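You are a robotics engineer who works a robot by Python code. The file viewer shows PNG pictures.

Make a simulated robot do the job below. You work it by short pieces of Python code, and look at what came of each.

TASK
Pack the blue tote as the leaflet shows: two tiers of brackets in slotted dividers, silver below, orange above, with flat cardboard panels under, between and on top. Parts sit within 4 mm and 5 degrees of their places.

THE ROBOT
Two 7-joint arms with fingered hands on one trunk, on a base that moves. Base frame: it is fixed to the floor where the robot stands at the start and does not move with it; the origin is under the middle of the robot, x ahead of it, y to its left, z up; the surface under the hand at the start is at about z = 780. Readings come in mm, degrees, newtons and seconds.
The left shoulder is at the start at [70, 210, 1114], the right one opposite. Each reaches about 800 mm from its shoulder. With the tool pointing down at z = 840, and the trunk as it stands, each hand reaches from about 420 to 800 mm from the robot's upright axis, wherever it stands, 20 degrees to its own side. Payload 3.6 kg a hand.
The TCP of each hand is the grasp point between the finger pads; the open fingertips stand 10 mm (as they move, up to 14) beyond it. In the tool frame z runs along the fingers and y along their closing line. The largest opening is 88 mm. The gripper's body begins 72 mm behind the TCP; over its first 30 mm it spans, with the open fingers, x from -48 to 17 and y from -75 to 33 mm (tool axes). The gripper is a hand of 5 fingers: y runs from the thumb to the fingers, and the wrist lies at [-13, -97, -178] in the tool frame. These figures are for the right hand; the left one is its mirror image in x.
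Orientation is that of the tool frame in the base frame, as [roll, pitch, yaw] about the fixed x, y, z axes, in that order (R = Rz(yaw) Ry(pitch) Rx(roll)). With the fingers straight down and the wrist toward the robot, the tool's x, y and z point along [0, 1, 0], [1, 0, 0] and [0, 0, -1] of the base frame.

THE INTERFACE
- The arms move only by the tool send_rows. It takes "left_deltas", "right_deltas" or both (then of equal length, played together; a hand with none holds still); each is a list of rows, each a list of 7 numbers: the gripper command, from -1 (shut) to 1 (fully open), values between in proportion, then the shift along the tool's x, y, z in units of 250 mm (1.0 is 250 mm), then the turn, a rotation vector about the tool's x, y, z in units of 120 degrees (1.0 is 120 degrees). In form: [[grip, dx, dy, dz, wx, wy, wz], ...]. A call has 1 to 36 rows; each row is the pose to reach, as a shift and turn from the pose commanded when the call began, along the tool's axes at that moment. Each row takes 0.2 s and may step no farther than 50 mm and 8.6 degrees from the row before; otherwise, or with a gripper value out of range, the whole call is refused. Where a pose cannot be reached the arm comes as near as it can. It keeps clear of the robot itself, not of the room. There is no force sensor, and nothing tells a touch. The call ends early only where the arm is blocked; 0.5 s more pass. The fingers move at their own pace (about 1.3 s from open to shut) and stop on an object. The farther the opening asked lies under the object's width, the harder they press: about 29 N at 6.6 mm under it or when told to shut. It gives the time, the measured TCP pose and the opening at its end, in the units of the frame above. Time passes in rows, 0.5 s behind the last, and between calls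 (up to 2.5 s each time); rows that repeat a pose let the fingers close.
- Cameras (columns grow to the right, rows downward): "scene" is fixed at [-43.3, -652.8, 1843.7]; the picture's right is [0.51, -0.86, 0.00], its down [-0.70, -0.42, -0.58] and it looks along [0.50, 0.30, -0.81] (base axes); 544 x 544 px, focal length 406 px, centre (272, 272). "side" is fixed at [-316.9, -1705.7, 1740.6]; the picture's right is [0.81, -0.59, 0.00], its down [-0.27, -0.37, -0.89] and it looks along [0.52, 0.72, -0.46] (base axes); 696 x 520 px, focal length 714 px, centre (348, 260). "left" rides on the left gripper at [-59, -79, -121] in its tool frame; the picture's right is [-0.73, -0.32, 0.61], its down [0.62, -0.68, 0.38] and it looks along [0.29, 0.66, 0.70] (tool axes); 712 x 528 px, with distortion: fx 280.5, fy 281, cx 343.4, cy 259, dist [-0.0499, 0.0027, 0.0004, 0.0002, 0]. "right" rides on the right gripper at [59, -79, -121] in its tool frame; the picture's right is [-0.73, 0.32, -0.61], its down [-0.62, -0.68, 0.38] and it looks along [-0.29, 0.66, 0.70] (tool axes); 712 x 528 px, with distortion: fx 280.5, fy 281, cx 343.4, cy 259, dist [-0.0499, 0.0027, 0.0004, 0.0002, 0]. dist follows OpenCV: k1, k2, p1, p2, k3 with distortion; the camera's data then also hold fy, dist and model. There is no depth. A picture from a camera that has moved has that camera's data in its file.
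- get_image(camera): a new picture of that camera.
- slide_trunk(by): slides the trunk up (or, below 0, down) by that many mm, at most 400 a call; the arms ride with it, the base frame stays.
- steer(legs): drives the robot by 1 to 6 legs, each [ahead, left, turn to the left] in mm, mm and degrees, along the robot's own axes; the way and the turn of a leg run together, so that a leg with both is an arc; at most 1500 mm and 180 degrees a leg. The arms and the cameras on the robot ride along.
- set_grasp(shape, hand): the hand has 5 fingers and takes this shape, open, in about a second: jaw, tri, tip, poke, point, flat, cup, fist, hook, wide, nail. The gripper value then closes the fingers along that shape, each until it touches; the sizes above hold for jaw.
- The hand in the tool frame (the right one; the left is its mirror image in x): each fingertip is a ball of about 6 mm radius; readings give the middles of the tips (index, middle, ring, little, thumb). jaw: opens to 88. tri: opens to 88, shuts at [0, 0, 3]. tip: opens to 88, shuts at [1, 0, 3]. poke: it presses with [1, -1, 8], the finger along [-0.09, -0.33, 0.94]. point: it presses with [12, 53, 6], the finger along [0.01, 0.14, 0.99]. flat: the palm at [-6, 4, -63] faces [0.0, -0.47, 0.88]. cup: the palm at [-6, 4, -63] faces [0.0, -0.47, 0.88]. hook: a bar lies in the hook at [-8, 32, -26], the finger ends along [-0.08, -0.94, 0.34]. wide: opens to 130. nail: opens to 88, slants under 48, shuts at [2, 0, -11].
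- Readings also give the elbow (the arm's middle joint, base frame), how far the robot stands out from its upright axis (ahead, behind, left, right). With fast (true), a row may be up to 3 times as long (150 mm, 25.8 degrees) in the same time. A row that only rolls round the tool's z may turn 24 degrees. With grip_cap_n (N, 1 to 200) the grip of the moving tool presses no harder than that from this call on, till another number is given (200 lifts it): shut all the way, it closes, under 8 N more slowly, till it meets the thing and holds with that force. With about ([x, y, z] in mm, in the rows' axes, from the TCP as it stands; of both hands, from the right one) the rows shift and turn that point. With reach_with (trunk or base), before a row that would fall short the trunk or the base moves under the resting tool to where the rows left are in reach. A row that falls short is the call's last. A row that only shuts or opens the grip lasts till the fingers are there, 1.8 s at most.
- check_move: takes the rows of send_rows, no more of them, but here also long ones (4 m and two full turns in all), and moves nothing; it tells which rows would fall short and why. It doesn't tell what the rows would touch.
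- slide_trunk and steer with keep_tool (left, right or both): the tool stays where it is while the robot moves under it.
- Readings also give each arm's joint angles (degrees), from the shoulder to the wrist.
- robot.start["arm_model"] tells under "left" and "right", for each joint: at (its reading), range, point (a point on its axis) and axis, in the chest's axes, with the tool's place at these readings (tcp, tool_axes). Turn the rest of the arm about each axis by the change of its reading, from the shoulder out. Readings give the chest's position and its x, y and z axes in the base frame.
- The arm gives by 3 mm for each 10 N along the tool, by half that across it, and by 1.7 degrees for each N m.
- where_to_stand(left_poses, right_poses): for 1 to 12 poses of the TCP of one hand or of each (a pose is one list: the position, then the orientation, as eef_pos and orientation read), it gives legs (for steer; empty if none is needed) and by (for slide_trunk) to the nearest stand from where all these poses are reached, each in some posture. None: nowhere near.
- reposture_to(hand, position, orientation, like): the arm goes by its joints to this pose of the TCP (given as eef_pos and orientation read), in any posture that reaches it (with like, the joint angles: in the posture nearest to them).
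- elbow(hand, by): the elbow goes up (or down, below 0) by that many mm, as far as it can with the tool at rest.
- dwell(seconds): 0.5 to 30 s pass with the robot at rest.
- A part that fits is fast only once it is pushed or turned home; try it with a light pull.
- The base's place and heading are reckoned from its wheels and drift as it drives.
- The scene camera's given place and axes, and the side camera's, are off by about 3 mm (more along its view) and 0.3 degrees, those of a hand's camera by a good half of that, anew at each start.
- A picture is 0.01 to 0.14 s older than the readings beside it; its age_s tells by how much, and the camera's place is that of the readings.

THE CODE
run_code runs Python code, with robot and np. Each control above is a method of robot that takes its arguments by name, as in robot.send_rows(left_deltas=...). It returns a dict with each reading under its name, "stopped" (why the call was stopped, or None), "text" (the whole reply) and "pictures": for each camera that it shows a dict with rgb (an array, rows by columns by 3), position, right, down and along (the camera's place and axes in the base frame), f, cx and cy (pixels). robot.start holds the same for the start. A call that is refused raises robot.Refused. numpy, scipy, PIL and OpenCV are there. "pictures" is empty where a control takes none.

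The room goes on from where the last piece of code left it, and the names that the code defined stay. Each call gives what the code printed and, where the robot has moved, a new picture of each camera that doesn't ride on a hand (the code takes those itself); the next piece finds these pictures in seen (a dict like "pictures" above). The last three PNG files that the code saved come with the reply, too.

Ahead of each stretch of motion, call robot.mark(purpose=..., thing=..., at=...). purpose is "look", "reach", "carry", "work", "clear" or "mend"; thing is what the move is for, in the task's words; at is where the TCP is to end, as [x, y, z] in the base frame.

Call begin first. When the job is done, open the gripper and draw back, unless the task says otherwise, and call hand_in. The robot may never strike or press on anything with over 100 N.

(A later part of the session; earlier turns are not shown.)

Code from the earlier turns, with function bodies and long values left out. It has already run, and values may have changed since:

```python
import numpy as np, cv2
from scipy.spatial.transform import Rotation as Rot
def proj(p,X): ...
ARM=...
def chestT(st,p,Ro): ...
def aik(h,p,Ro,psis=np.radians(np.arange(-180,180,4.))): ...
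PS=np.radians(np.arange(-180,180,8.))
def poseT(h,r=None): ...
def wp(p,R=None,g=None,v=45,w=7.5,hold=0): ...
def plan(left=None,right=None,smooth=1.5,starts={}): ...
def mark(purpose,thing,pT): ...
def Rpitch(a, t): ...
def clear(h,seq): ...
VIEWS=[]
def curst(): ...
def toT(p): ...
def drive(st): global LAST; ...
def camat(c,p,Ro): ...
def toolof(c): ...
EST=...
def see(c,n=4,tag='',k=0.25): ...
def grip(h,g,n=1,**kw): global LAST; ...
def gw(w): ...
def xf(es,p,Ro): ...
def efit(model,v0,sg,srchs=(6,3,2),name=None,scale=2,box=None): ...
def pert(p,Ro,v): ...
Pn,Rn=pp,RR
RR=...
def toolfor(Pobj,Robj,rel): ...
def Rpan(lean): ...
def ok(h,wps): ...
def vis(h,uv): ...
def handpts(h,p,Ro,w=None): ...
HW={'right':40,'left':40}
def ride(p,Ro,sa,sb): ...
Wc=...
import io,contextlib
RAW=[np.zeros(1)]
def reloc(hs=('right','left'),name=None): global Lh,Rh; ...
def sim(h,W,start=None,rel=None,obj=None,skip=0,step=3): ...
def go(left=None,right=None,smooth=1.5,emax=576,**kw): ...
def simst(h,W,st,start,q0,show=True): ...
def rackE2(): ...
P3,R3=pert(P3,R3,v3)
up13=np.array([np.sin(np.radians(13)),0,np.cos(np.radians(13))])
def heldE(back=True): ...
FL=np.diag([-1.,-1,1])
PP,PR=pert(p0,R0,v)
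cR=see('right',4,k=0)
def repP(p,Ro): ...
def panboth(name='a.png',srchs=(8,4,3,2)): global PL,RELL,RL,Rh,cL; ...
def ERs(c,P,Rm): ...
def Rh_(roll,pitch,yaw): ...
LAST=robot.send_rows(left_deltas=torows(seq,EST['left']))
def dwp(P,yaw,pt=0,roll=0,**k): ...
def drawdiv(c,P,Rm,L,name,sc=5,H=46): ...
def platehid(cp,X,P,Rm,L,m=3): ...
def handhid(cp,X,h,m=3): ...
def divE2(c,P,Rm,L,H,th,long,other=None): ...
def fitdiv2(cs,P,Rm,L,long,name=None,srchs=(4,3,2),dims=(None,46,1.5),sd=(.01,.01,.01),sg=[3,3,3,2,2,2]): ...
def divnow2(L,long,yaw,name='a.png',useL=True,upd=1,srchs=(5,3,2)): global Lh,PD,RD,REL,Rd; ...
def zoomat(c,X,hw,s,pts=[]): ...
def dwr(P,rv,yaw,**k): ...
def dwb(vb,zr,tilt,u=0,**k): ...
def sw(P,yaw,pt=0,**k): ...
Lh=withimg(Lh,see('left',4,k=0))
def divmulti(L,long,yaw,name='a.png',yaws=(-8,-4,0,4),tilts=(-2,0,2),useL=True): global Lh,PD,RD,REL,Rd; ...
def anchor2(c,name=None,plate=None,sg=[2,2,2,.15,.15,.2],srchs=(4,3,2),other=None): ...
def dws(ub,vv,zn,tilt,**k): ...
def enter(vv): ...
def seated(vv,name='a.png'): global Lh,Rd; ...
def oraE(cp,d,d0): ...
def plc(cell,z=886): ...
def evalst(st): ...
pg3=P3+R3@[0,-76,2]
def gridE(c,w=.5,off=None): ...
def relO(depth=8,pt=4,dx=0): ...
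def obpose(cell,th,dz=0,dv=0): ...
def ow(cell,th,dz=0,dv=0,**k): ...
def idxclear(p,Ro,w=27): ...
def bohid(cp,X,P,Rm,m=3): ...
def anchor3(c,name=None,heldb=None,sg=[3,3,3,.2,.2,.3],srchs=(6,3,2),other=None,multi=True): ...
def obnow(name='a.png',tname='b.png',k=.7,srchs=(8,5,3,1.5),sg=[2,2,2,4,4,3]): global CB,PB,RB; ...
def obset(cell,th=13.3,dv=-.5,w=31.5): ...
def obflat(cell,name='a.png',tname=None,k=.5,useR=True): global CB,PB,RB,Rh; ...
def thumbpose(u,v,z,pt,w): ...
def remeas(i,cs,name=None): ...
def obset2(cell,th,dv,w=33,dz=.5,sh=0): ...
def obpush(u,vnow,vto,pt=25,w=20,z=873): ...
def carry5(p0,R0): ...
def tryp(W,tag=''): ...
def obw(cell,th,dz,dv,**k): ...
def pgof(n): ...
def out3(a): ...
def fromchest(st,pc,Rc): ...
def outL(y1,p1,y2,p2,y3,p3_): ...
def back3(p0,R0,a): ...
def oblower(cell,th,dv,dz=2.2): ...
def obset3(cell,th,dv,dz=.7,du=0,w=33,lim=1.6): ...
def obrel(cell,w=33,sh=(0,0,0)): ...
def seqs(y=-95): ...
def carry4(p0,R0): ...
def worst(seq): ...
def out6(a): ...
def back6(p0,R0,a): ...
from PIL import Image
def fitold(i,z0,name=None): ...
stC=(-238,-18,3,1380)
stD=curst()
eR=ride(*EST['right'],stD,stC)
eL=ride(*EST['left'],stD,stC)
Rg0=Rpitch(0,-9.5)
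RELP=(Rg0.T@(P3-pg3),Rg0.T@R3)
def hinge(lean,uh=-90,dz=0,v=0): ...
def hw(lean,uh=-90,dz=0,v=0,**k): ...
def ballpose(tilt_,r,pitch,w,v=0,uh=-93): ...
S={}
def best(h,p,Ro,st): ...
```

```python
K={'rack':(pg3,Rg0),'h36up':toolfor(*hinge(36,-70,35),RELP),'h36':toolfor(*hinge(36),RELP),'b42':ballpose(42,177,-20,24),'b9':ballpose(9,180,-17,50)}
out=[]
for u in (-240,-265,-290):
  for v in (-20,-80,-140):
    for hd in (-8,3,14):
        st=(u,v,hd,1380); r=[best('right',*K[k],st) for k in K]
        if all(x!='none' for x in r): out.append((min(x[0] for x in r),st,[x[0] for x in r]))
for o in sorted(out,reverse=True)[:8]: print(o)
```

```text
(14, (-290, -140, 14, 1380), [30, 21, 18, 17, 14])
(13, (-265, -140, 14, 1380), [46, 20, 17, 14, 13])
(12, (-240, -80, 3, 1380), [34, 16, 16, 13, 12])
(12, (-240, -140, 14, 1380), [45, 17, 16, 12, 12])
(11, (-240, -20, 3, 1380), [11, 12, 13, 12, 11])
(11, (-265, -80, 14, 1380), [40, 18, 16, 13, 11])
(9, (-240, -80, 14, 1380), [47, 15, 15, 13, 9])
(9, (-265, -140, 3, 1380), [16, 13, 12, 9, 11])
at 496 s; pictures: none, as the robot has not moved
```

```python
stE=(-255,-95,7,1380)
eR=ride(*EST['right'],stD,stE); eL=ride(*EST['left'],stD,stE); print(np.round(eR[0]),np.round(eL[0]))
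print([best('right',*K[k],stE)[0] for k in K])
lean=36
S['rack']=[wp([230,-370,1050],Rpitch(25,-8)),wp(pg3+[12,0,48],Rg0),wp(pg3,Rg0)]
S['carry']=[wp([345,-380,1085],Rpitch(0,-12)),wp([215,-250,1095],Rpitch(0,-18)),hw(lean,-40,45,-20),hw(lean,-84,22),hw(lean,-90,0)]
S['lower']=[wp(*ballpose(42,177,-22,24)),wp(*ballpose(25,180,-20,40)),wp(*ballpose(9,180,-17,50)),wp(*ballpose(9,200,-12,50))]
e=eR; q=LAST['right_joint angles']
for k,W in S.items():
    print('  ',k,end=' '); e,q,m,pl=simst('right',W,stE,e,q); print('       at',np.round(e[0]),{k:v for k,v in clear('right',pl).items() if v[0]<60})
for Wl in ([wp([90,150,995],Rpitch(-70,10)),wp([20,235,985],Rpitch(-85,12))],[wp([90,150,995],Rpitch(-70,12)),wp([30,240,985],Rpitch(-80,25))]):
    e,q,m,pl=simst('left',Wl,stE,eL,LAST['left_joint angles']); print({k:v for k,v in clear('left',pl).items() if v[0]<80})
    cc=camat(Lh,*e); Pp,Rp=hinge(36); pts=np.array([Pp+Rp@[x,y,0] for x in(-142,142) for y in(-92,92)]+[[-94,50,895],[-94,-50,895],[0,146,902],[90,0,910]])
    uv=proj(cc,pts); print(np.round(cc['position']),[(np.round(u).astype(int).tolist(),bool(vis('left',u))) for u in uv])
# ride of the hands during the drive
for s in np.linspace(0,1,6):
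    st=np.array(stD)+(np.array(stE)-stD)*s; print(np.round(ride(*EST['left'],stD,st)[0]),np.round(ride(*EST['right'],stD,st)[0]),{k:v[0] for k,v in clear('left',[(*ride(*EST['left'],stD,st),0)]).items() if v[0]<150})
```

```text
[  72. -359. 1000.] [145. -22. 990.]
[35, 19, 17, 13, 13]
   rack right 13 rows; margin 13 j 6 row 7 err 0.2 dq 20 elb v -393 -596 end [48, 27, -31, 38, 40, -52, 3]
       at [ 427. -389.  949.] {'wall': (26, 11, 9)}
   lift right 5 rows; margin 13 j 6 row 4 err 0.2 dq 4 elb v -396 -407 end [57, 31, -31, 46, 40, -68, 5]
       at [ 454. -389. 1068.] {'wall': (2, 4, 9)}
   carry right 16 rows; margin 0 j 6 row 2 err 0.3 dq 16 elb v -255 -523 end [80, 5, -113, 118, 60, -81, 127]
       at [   7.   -0. 1026.] {'wall': (17, 0, 9)}
   lower right 5 rows; margin 0 j 6 row 0 err 0.2 dq 6 elb v -239 -254 end [72, 1, -125, 101, 40, -75, 129]
       at [ 76.   0. 924.] {'tote': (7, 4, 4)}
left 8 rows; margin 5 j 6 row 7 err 0.0 dq 11 elb v 372 223 end [-16, 56, -2, 104, -77, 76, 90]
{'tote': (76, 1, 0)}
[ -46.  330. 1084.] [([285, 164], True), ([509, 202], True), ([293, 91], True), ([408, 116], True), ([460, 158], True), ([427, 131], True), ([413, 261], True), ([324, 227], False)]
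left 8 rows; margin 1 j 6 row 7 err 0.2 dq 14 elb v 357 223 end [-15, 51, 1, 93, -66, 80, 81]
{'tote': (76, 1, 0)}
[ -47.  348. 1059.] [([325, 162], True), ([560, 216], True), ([352, 114], True), ([463, 139], True), ([511, 174], True), ([481, 151], True), ([449, 273], True), ([368, 240], True)]
[120. -18. 990.] [-139. -247. 1001.] {'tote': 75}
[137. -21. 990.] [ -90. -281. 1001.] {'tote': 78}
[149. -23. 990.] [ -44. -309. 1001.] {'tote': 81}
[154. -22. 990.] [  -1. -331. 1000.] {'tote': 82}
[153. -22. 990.] [  38. -348. 1000.] {'tote': 81}
[145. -22. 990.] [  72. -359. 1000.] {'tote': 78}
at 496 s; pictures: none, as the robot has not moved
```

```python
mark('reach','top cardboard panel',pg3)
drive(stE)
reloc(('left','right'),'b.png')
```

```text
[181.8, -261.1, -7.4] [-257.3  -96.9    5.3 1380.5] None
anchor scores [28, 15, 15, 9, 26, 29, 24, 27, 29] shift [-0.2  0.4  0.4]
left tote at [-1.4 -4.6 -0.2] [ 0.   0.  -0.2]
anchor scores [81, 81, 81, 81, 81, 81, 81, 81, 81] shift [-0.1  0.6  1.7]
right tote at [-3.4 -2.1  0.8] [ 0.5 -0.1 -0.1]
left est [144.9 -33.1 992.6] read-est [ 0.9 -0.7  0.1] [0.11, -0.05, 0.11] w 41.7 q [0, 18, -26, 116, -140, 60, 151] elb [-188.  210. 1084.]
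right est [  65.3 -368.9 1001.7] read-est [-2.   0.1 -0.7] [0.42, -0.24, 0.12] w 28.2 q [2, 97, -61, 123, 43, 11, 10] elb [-125. -600. 1394.]
t 498.1 chest [-255.  -94. 1380.] stopped None
at 498 s; pictures: scene, side, b.png
```

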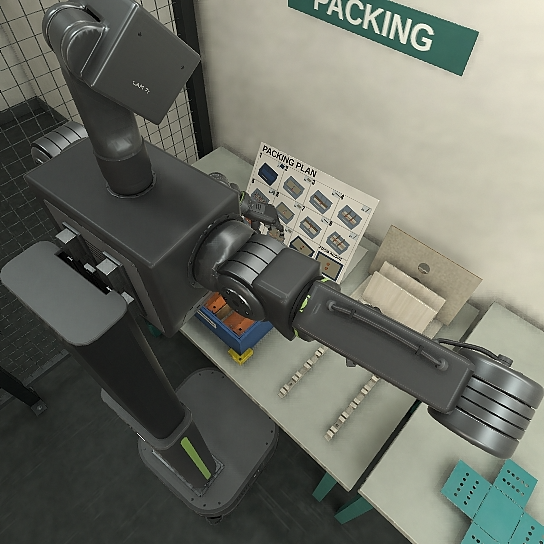

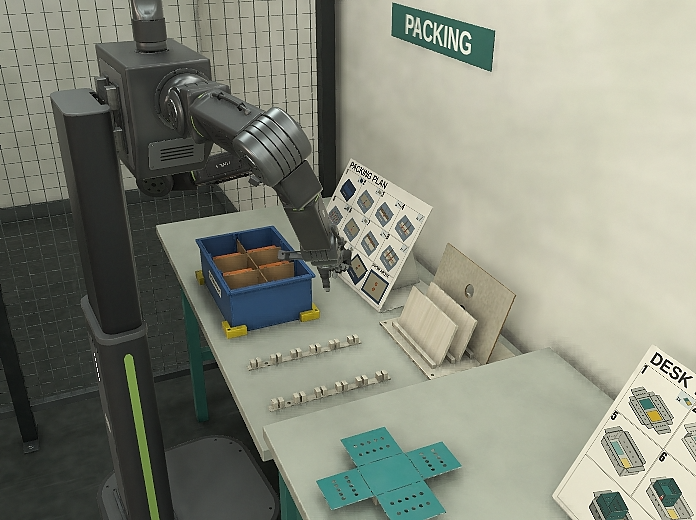

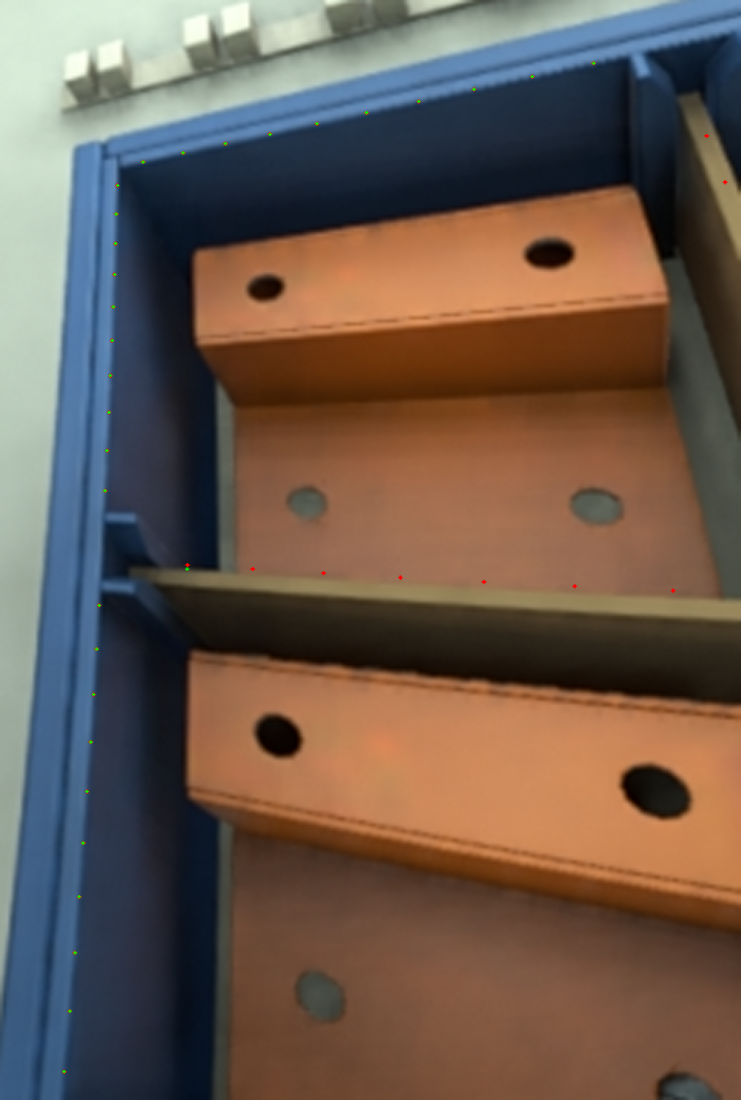

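```python
EST['left']=poseT('left'); EST['right']=poseT('right'); HW['left']=40; HW['right']=26
WR=[wp([230,-375,1045],Rpitch(25,-8),g=gw(26)),wp(pg3+[8,0,48],Rg0,g=gw(26),v=30)]
WL=[wp([95,120,990],Rpitch(-70,8)),wp([25,240,975],Rpitch(-85,8),g=gw(30),v=30)]
sim('right',WR); sim('left',WL); sim('right',WR+[wp(pg3,Rg0,v=15),wp(pg3+[9,0,124],Rg0,v=25)])
go(left=WL,right=WR)
cR=see('right',5,k=.5)
v=efit(lambda v:[(cR,xf(rackE2(),*pert(P3,R3,v)))],[0]*6,[4,4,3,1,1,1],srchs=(10,6,3,2),name='a.png'); Pn,Rn=pert(P3,R3,v); print(np.round(Pn,1),np.round(Pn-P3,1),np.round(np.degrees(Rot.from_matrix(Rn@R3.T).as_rotvec()),2))
Image.fromarray(np.clip(cR['rgb'],0,255).astype(np.uint8)).resize((1424,1056)).save('b.png')
```

```text
14 rows; min margin 14 j 6 err 0.3 elbow v -404 -599 end q [52, 29, -35, 42, 41, -59, 5]
  hand {'wall': (21, 13, 9)}
   right hand would fall short: row 10, 11, 12, 13, 14 (row 10: joint 1, 2 at its end (1 is at the shoulder); short by 24.0 mm and 3.0 degrees; another p
10 rows; min margin 7 j 6 err 0.2 elbow v 374 220 end q [-18, 56, -1, 104, -81, 74, 91]
  hand {}
   every row is in reach
22 rows; min margin 10 j 6 err 0.3 elbow v -391 -599 end q [54, 32, -32, 54, 40, -71, 9]
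  hand {'wall': (20, 21, 9)}
   every row is in reach
right hand would fall short: row 10, 11, 12, 13, 14 (row 10: joint 1, 2 at its end (1 is at the shoulder); short by 22.0 mm and 3.0 degrees; another posture of the arm reaches the last pose; with reach_with the robot looks for a place from which the rows are in reach)
left fingertips at the last pose, as now bent (base frame): [[528.0, -26.0, 974.0], [540.0, 9.0, 1013.0], [554.0, 11.0, 1018.0], [564.0, 11.0, 1024.0], [536.0, 28.0, 967.0]]
right fingertips at the last pose, as now bent (base frame): [[812.0, -700.0, 990.0], [809.0, -714.0, 990.0], [788.0, -724.0, 1045.0], [786.0, -732.0, 1050.0], [769.0, -698.0, 998.0]]
Traceback (most recent call last):
  File "code292", line 5, in <module>
    go(left=WL,right=WR)
    ~~^^^^^^^^^^^^^^^^^^
  File "code137", line 7, in go
    return _go2(left,right,smooth,**kw)
  File "code82", line 9, in go
    if not t.startswith('every row is in reach'): print(t); raise RuntimeError('not in reach, nothing moved')
                                                            ^^^^^^^^^^^^^^^^^^^^^^^^^^^^^^^^^^^^^^^^^^^^^^^^^
RuntimeError: not in reach, nothing moved
at 498 s; pictures: scene, side
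```

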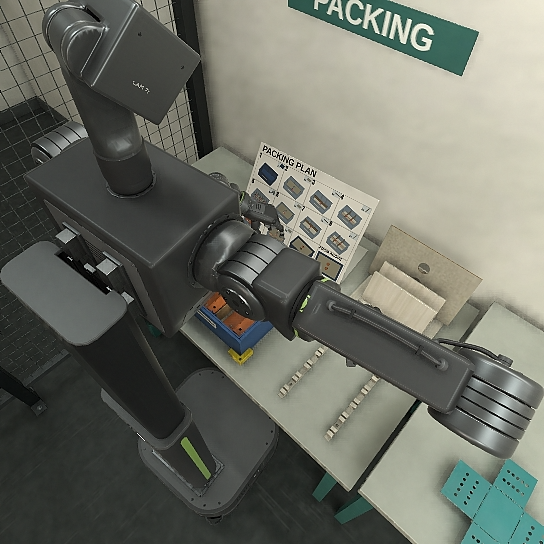

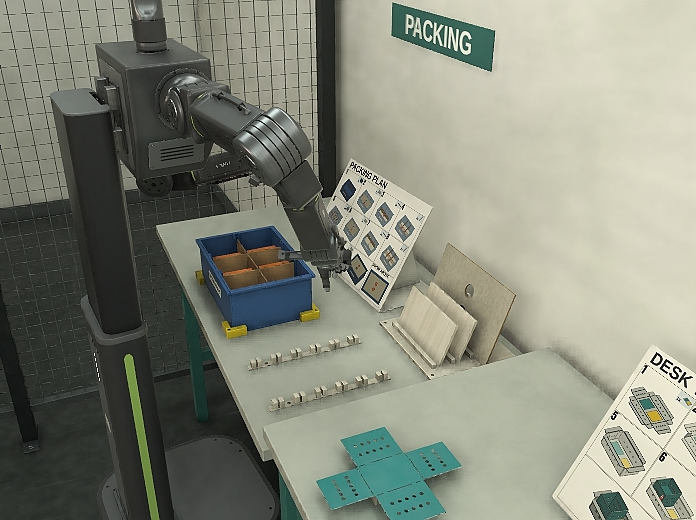

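```python
hov3=pg3+[8,0,48]
rest=[wp(pg3,Rg0,v=15),wp(pg3+[9,0,124],Rg0,v=25),wp([345,-380,1085],Rpitch(0,-12)),wp([215,-250,1095],Rpitch(0,-18)),hw(36,-40,45,-20),hw(36,-84,22),hw(36,-90,0)]+S['lower']
for via,yw,pt in [([200,-300,1060],25,-8),([200,-340,1060],25,-8),([230,-330,1070],20,-9),([200,-375,1080],20,-9),([250,-340,1050],25,-5),([230,-300,1040],30,0),([180,-330,1030],20,-8),([260,-375,1090],25,-9)]:
    W=[wp(via,Rpitch(yw,pt),g=gw(26)),wp(hov3,Rg0,g=gw(26),v=30)]
    print(via,yw,pt,ok('right',W)[0][:75],'|',ok('right',W+rest)[0][:100], {k:v[0] for k,v in clear('right',plan(right=W)['right']).items() if v[0]<60})
```

```text
[200, -300, 1060] 25 -8 every row is in reach | right hand would fall short: row 20, 21 (row 20: the arm would meet the other arm; short by 13.0 mm  {'wall': 21}
[200, -340, 1060] 25 -8 every row is in reach | right hand would fall short: row 20, 21 (row 20: the arm would meet the other arm; short by 14.0 mm  {'wall': 21}
[230, -330, 1070] 20 -9 every row is in reach | right hand would fall short: row 20, 21 (row 20: the arm would meet the other arm; short by 14.0 mm  {'wall': 21}
[200, -375, 1080] 20 -9 every row is in reach | right hand would fall short: row 20, 21 (row 20: the arm would meet the other arm; short by 11.0 mm  {'wall': 21}
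[250, -340, 1050] 25 -5 every row is in reach | right hand would fall short: row 19, 20 (row 19: the arm would meet the other arm; short by 23.0 mm  {'wall': 21}
[230, -300, 1040] 30 0 every row is in reach | right hand would fall short: row 19, 20 (row 19: the arm would meet the other arm; short by 11.0 mm  {'wall': 21}
[180, -330, 1030] 20 -8 every row is in reach | right hand would fall short: row 20, 21 (row 20: the arm would meet the other arm; short by 29.0 mm  {'wall': 21}
[260, -375, 1090] 25 -9 right hand would fall short: row 10, 11, 12, 13 (row 10: joint 1, 2 at its  | right hand would fall short: row 6, 7, 8, 9, 10, 11, 15, 16, 17, 18, 19, 20 (row 6: joint 1, 2 at it {'wall': 21}
at 498 s; pictures: scene, side
```

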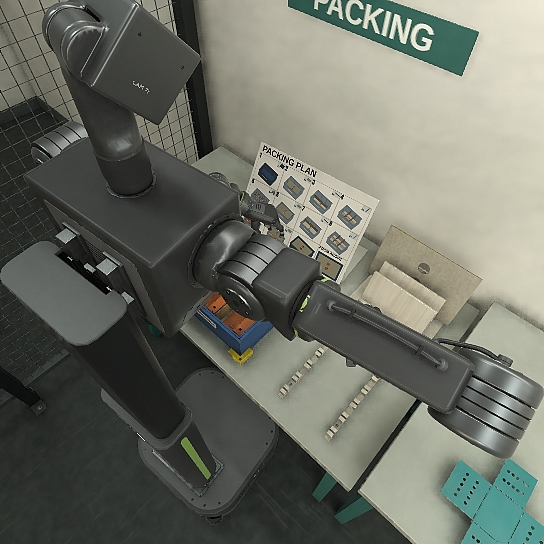

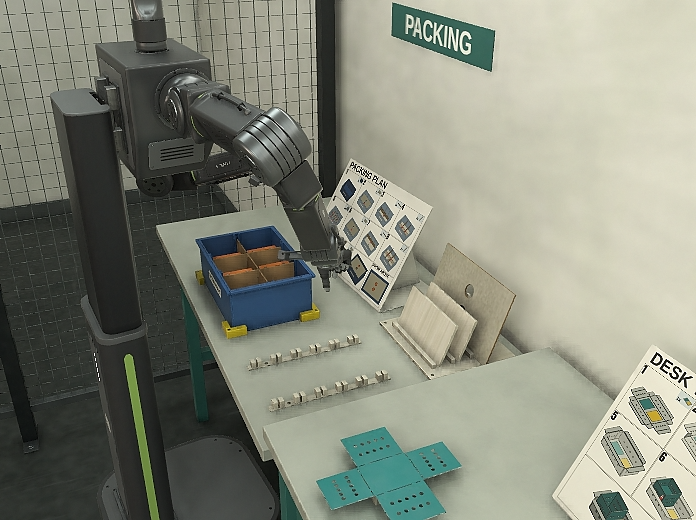

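```python
WR=[wp([200,-320,1055],Rpitch(25,-8),g=gw(26)),wp(hov3,Rg0,g=gw(26),v=30)]
go(left=WL,right=WR)
cR=see('right',5,k=.5)
v=efit(lambda v:[(cR,xf(rackE2(),*pert(P3,R3,v)))],[0]*6,[4,4,3,1,1,1],srchs=(10,6,3,2),name='a.png'); Pn,Rn=pert(P3,R3,v); print(np.round(Pn,1),np.round(Pn-P3,1),np.round(np.degrees(Rot.from_matrix(Rn@R3.T).as_rotvec()),2))
Image.fromarray(np.clip(cR['rgb'],0,255).astype(np.uint8)).resize((1424,1056)).save('b.png')
print(ok('right',rest))
```

```text
left est [ 25. 240. 975.] read-est [ 0.5  1.8 -3.3] [-0.19, -0.12, -0.18] w 30.8 q [-18, 61, -5, 104, -77, 69, 89] elb [-252.  384. 1228.]
right est [ 434.7 -389.1  997. ] read-est [-1.1  0.2 -1.1] [-0.1, -0.0, 0.02] w 25.2 q [57, 34, -56, 45, 56, -54, 12] elb [  82. -423. 1250.]
t 502.0 chest [-255.  -91. 1379.] stopped None
fit [2.09, 2.12, 0.6, 0.08, -0.34, 0.2] sd [0.06, 0.09, 0.14, 0.06, 0.06, 0.03] n 94 med 0.1
[ 401.6 -386.7  878.6] [2.1 2.1 0.6] [ 0.1 -0.3  0.2]
('every row is in reach', 28)
at 502 s; pictures: scene, side, a.png, b.png
```

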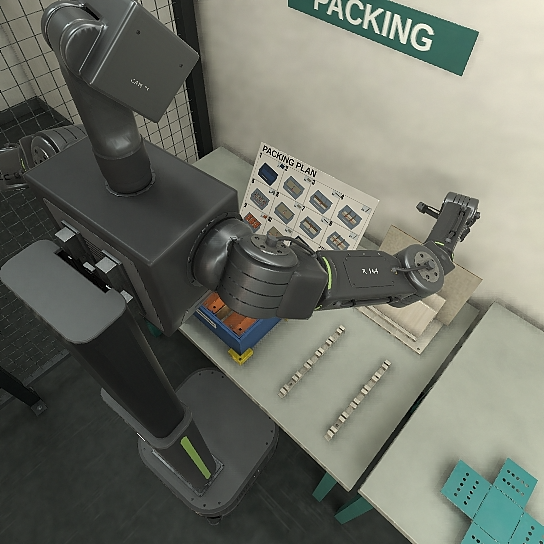

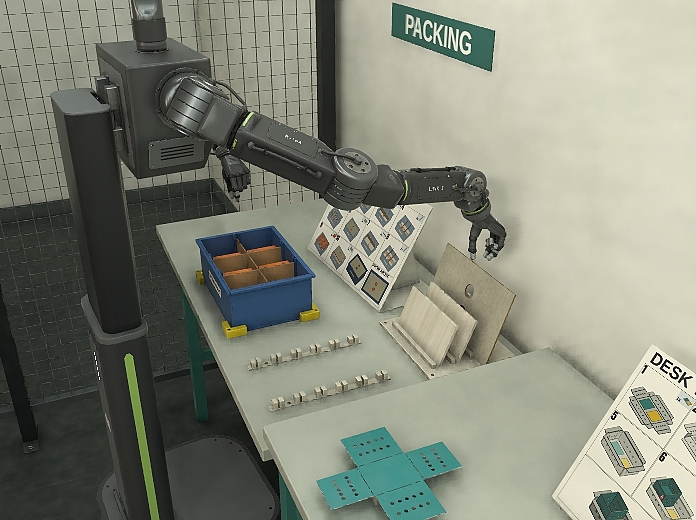

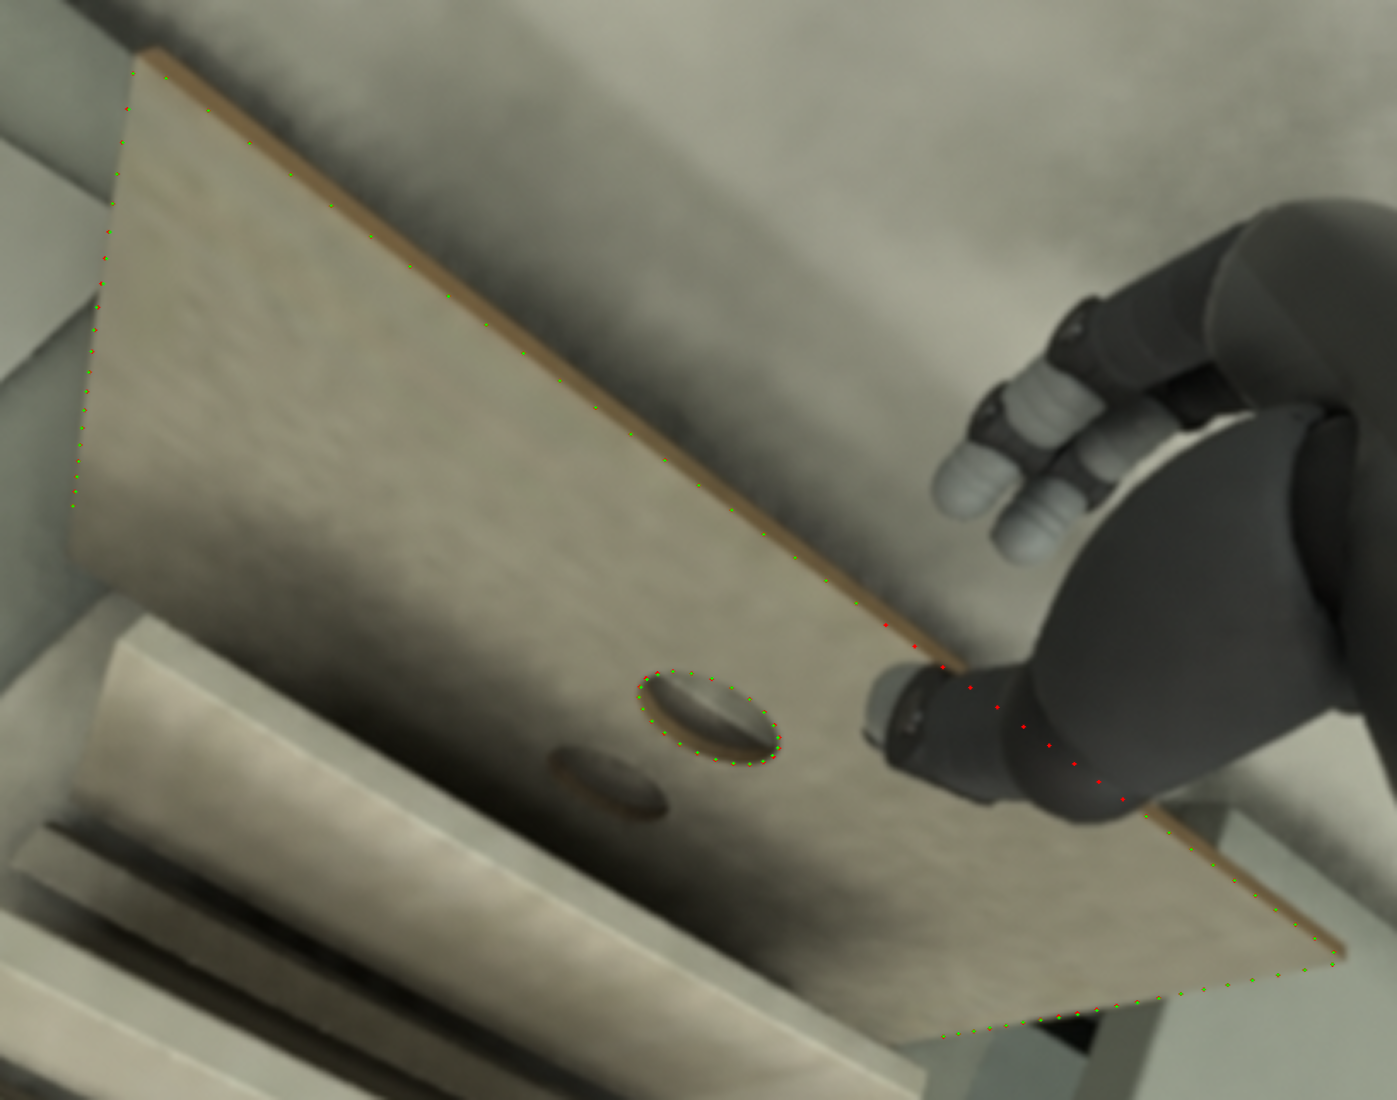

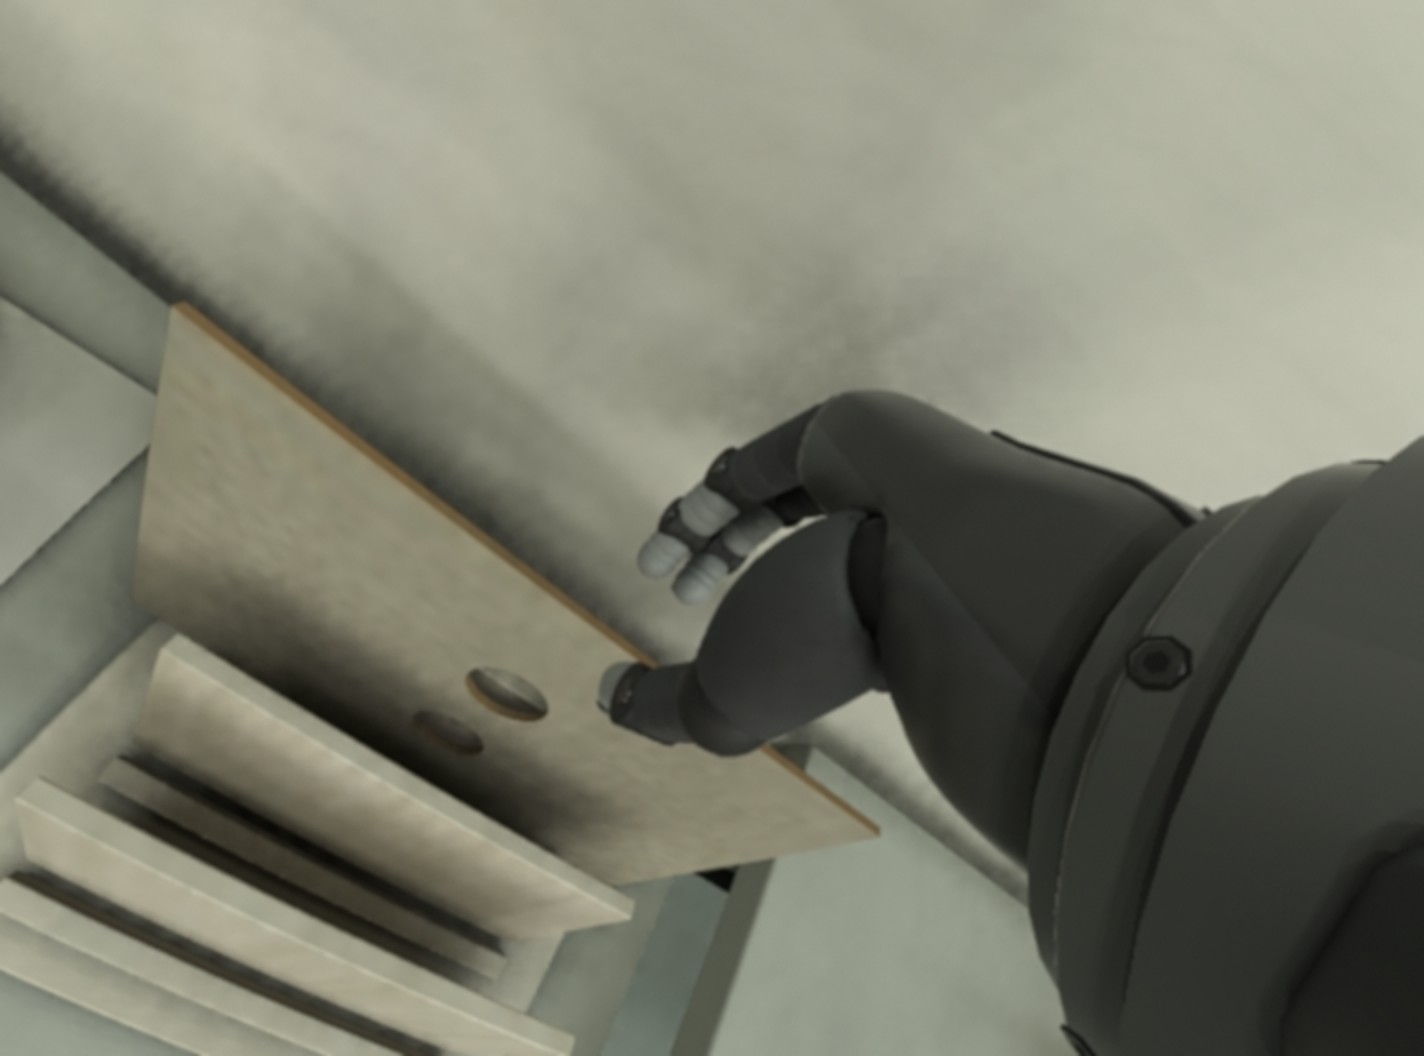

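```python
from scipy.optimize import least_squares
def onplane(c,uv,p0,n,g):
    e1=np.cross(n,[0,1,0]); e1/=np.linalg.norm(e1); e2=np.cross(n,e1); g=g-n*((g-p0)@n)
    r=least_squares(lambda x:proj(c,np.array([g+e1*x[0]+e2*x[1]]))[0]-uv,[0,0]); return g+e1*r.x[0]+e2*r.x[1]
n=Rn[:,2]; pf=Pn+n*(-50*n[0]+4)
A=[onplane(cR,np.array(uv)/2-.25,pf,n,Pn) for uv in((160,650),(630,922))]; print(np.round(A,1))
Bk=[onplane(cR,np.array(uv)/2-.25,a,Rn[:,1],a) for uv,a in zip(((177,634),(634,902)),A)]; print(np.round(Bk,1))
print('panel bottom',np.round(Pn+Rn@[0,92,0],1))
for uv in ((0,295),(160,395)): print(np.round(onplane(cR,np.array(uv)/2,np.array([0,0,781.]),np.array([0,0,1.]),np.array([450,-200,781.]))))
```

```text
[[ 366.9 -290.6  908.8]
 [ 364.8 -476.4  906. ]]
[[ 372.7 -290.4  906.8]
 [ 371.3 -475.9  903.8]]
panel bottom [ 371.5 -386.4  791.6]
[449. -99. 781.]
[ 456. -179.  781.]
at 502 s; pictures: none, as the robot has not moved
```

```python
pg=Pn+Rn@[0,-76,2]; Rg=Rot.from_rotvec(Rot.from_matrix(Rn@R3.T).as_rotvec()*[1,0,1]).as_matrix()@Rg0
RELP=(Rg.T@(Pn-pg),Rg.T@Rn)
PP=np.array([[x,y,z] for x in np.linspace(-142,142,15) for y in np.linspace(-92,92,9) for z in (0,4)])
Wl=[wp(pg+[4,0,18],Rg,v=10),wp(pg+[16,0,130],Rpitch(0,-6.5),v=25)]
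pl=plan(right=Wl,starts={'right':(pg,Rg)})['right']; print([np.round(p+Ro@(RELP[0]+RELP[1]@[0,92,0])).astype(int).tolist() for p,Ro,g in pl],{k:v for k,v in clear('right',pl).items() if v[0]<60})
go(right=[wp(pg+[5,0,26],Rg,g=gw(24),v=12),wp(pg,Rg,v=10)],k=0,quiet=True)
grip('right',-1,grip_cap_n=200)
mark('carry','top cardboard panel',toolfor(*hinge(36),RELP)[0])
def panR(name='a.png',srchs=(8,5,3,2),sg=[3,3,3,3,3,3],E=None,k=0):
    global RELP,cR,PR,RR
    cR=see('right',4,k=k); t,Rt=toolof(cR); p0,R0=t+Rt@RELP[0],Rt@RELP[1]; E=E or heldE(0)
    v=efit(lambda v:[(cR,xf(E,*pert(p0,R0,v)))],[0]*6,sg,name=name,srchs=srchs); PR,RR=pert(p0,R0,v); old=RELP; RELP=(Rt.T@(PR-t),Rt.T@RR)
    print('panel in tool',np.round(RELP[0],1),'turned',np.round(np.degrees(Rot.from_matrix(RELP[1]@old[1].T).as_rotvec()),2),'was',np.round(old[0],1))
panR(E=rackE2())
```

```text
[[372, -386, 795], [374, -386, 804], [377, -386, 819], [382, -386, 842], [386, -386, 866], [390, -386, 889], [394, -386, 910], [396, -386, 919]] {'wall': (14, 7, 8)}
right est [ 428.3 -387.   949.8] read-est [1.6 0.2 0.9] [-0.18, 0.1, -0.28] w 0.0 q [56, 29, -55, 35, 56, -47, 8] elb [  84. -403. 1238.]
t 505.1 chest [-255.  -91. 1379.] stopped None
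[[7.2, 3.3, 3.5], [-7.0, 4.0, 3.2], [-21.2, -5.9, -49.3], [-30.5, -6.8, -54.1], [-0.9, -7.2, 1.8]]
fit [-2.21, -1.68, -0.42, -0.21, -0.2, 0.38] sd [0.05, 0.08, 0.09, 0.05, 0.06, 0.03] n 83 med 0.11
panel in tool [ -1.4 -16.7  75.4] turned [-0.2 -0.3 -0.3] was [  0.2 -14.6  74.6]
at 505 s; pictures: scene, side, a.png
```

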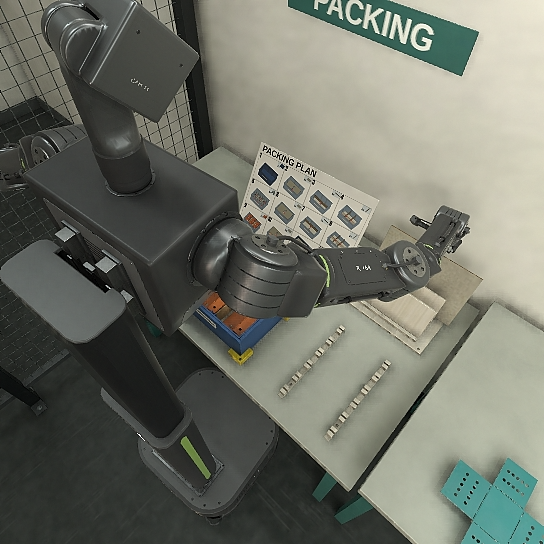

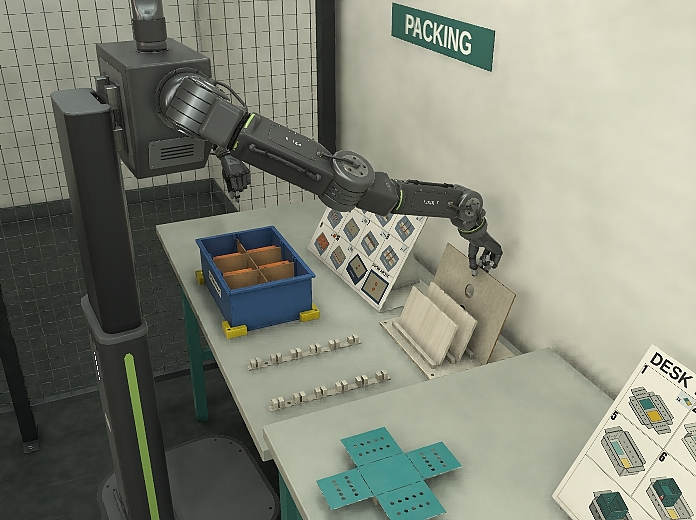

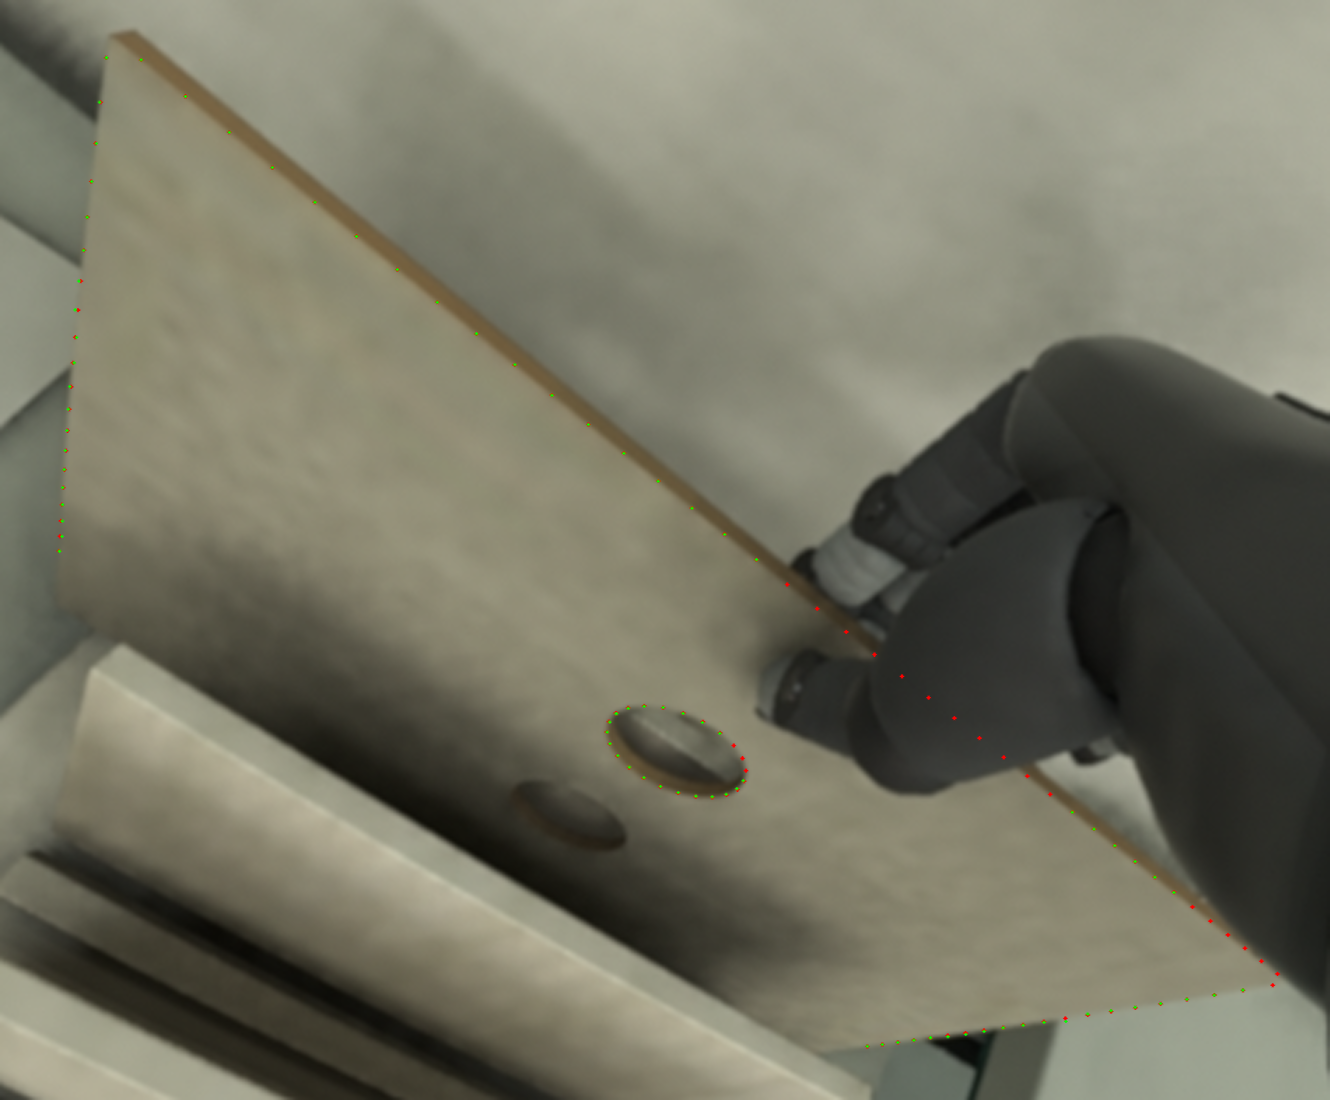

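```python
p0,R0=EST['right']
Wl=[wp(p0+[4,0,18],R0,v=10),wp(p0+[15,0,132],Rpitch(0,-6.5),v=25)]
go(right=Wl,k=0.25)
panR()
print('bottom edge',[np.round(PR+RR@[x,92,4],1).tolist() for x in(-142,142)])
```

```text
right est [ 443.3 -387.  1081.8] read-est [2.4 2.8 2.3] [-0.3, 0.3, 0.32] w 0.0 q [63, 40, -56, 56, 55, -62, 17] elb [  80. -449. 1279.]
t 507.3 chest [-254.  -91. 1380.] stopped None
fit [2.81, -0.59, 2.86, 0.64, -1.46, 4.0] sd [0.04, 0.11, 0.13, 0.08, 0.04, 0.03] n 128 med 0.45
panel in tool [ -2.  -14.3  72.2] turned [-1.5  0.2 -4. ] was [ -1.4 -16.7  75.4]
bottom edge [[392.8, -247.5, 922.9], [412.0, -530.9, 921.4]]
at 507 s; pictures: scene, side, a.png
```

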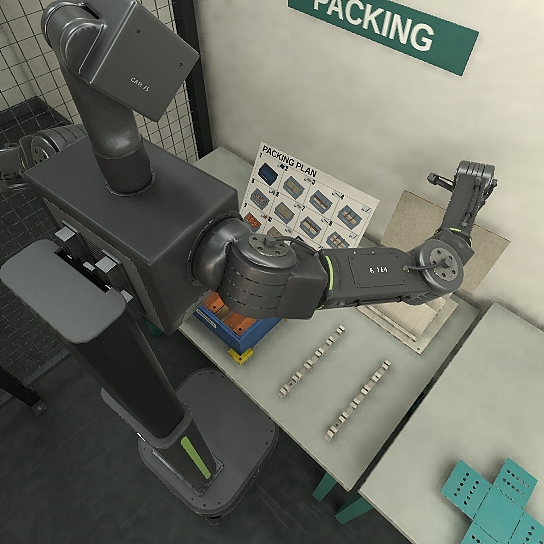

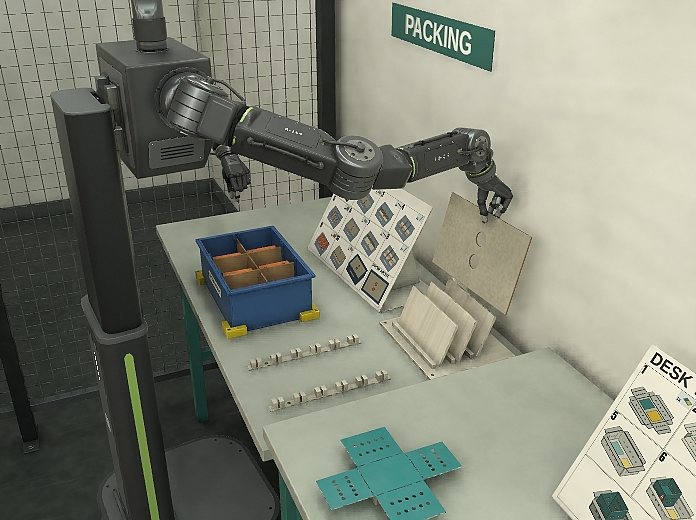

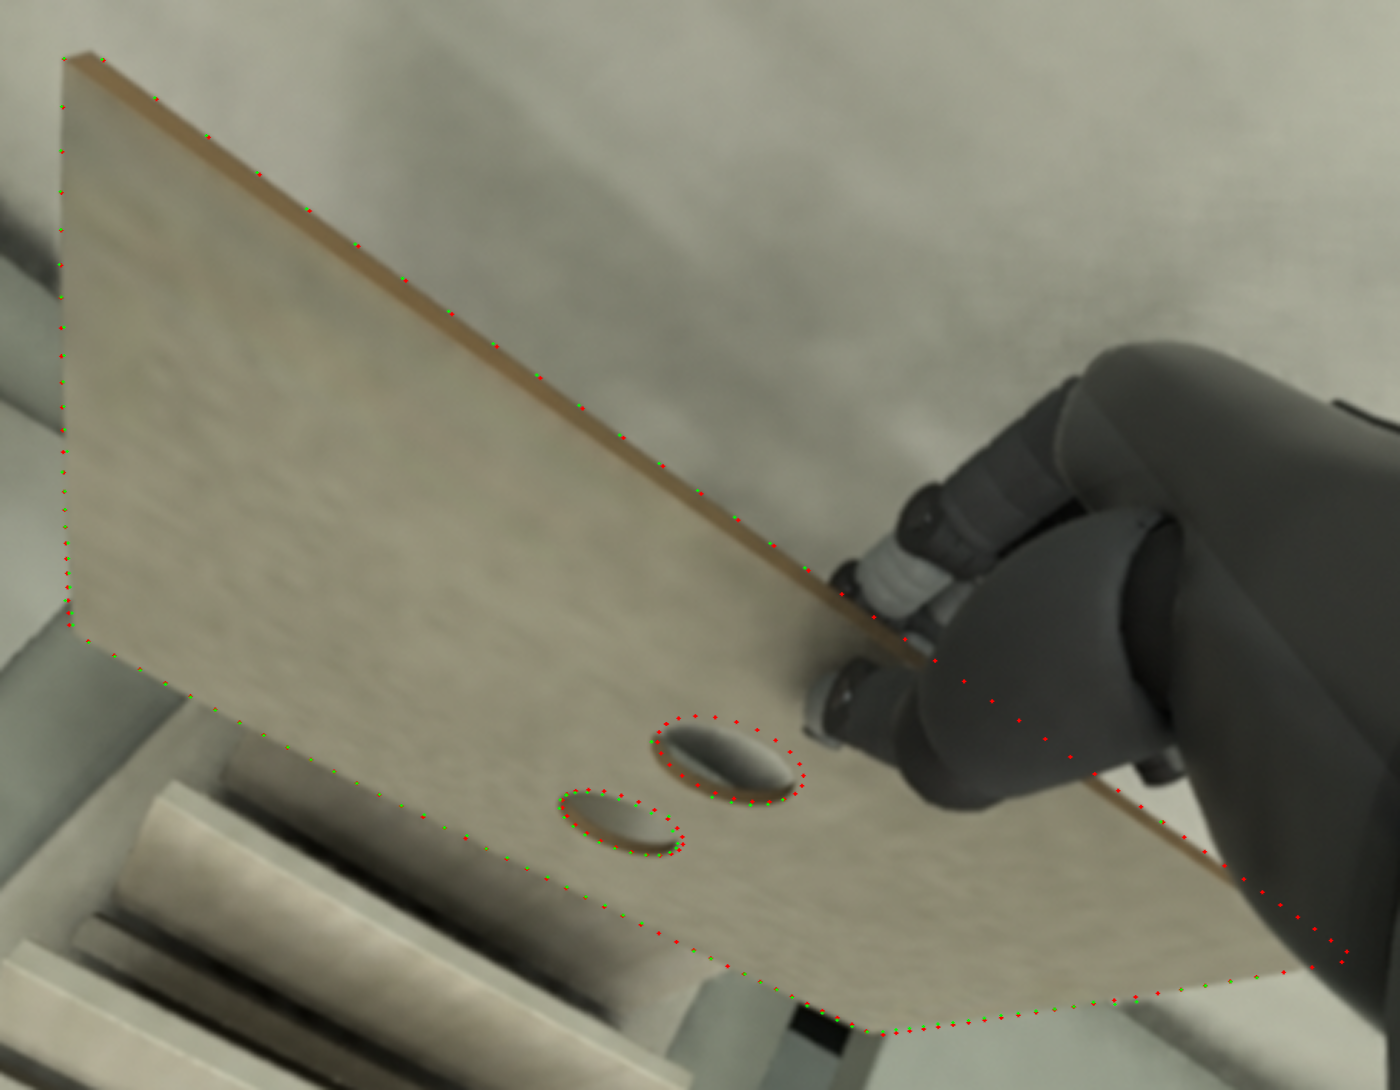

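```python
panR(E=heldE(1),srchs=(5,3,2)); print('bottom edge',[np.round(PR+RR@[x,92,4],1).tolist() for x in(-142,142)])
p0,R0=EST['right']; lean=36
def pw(P,lean,**k): return wp(*toolfor(P,Rpan(lean),RELP),**k)
Wc=[wp([350,-380,1096],Rpitch(-2,-10),v=30),wp([215,-250,1100],Rpitch(-4,-17),v=42),hw(lean,-50,48,-25,v=42),hw(lean,-83,24,v=22)]
sim('right',Wc,rel=RELP,obj=PP); pl=plan(right=Wc)['right']
print([np.round(p+Ro@(RELP[0]+RELP[1]@[0,92,4])).astype(int).tolist() for p,Ro,g in pl])
print(ok('right',Wc+[hw(lean,-90,0)]+S['lower']))
XL,rL=handpts('left',*EST['left']); print('to left hand',min((np.linalg.norm((p+(RELP[0]+PP@RELP[1].T)@Ro.T)[:,None]-XL,axis=2)-rL).min() for p,Ro,g in pl))
```

```text
fit [-0.57, -0.19, -3.67, 0.14, -0.5, 0.04] sd [0.03, 0.08, 0.1, 0.05, 0.03, 0.02] n 140 med 0.16
panel in tool [ -2.2 -14.4  75.9] turned [-0.5  0.1 -0.1] was [ -2.  -14.3  72.2]
bottom edge [[392.9, -247.5, 919.4], [412.3, -530.9, 917.3]]
Traceback (most recent call last):
  File "code298", line 4, in <module>
    Wc=[wp([350,-380,1096],Rpitch(-2,-10),v=30),wp([215,-250,1100],Rpitch(-4,-17),v=42),hw(lean,-50,48,-25,v=42),hw(lean,-83,24,v=22)]
                                                                                        ~~^^^^^^^^^^^^^^^^^^^^^^
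TypeError: hw() got multiple values for argument 'v'
at 507 s; pictures: a.png
```

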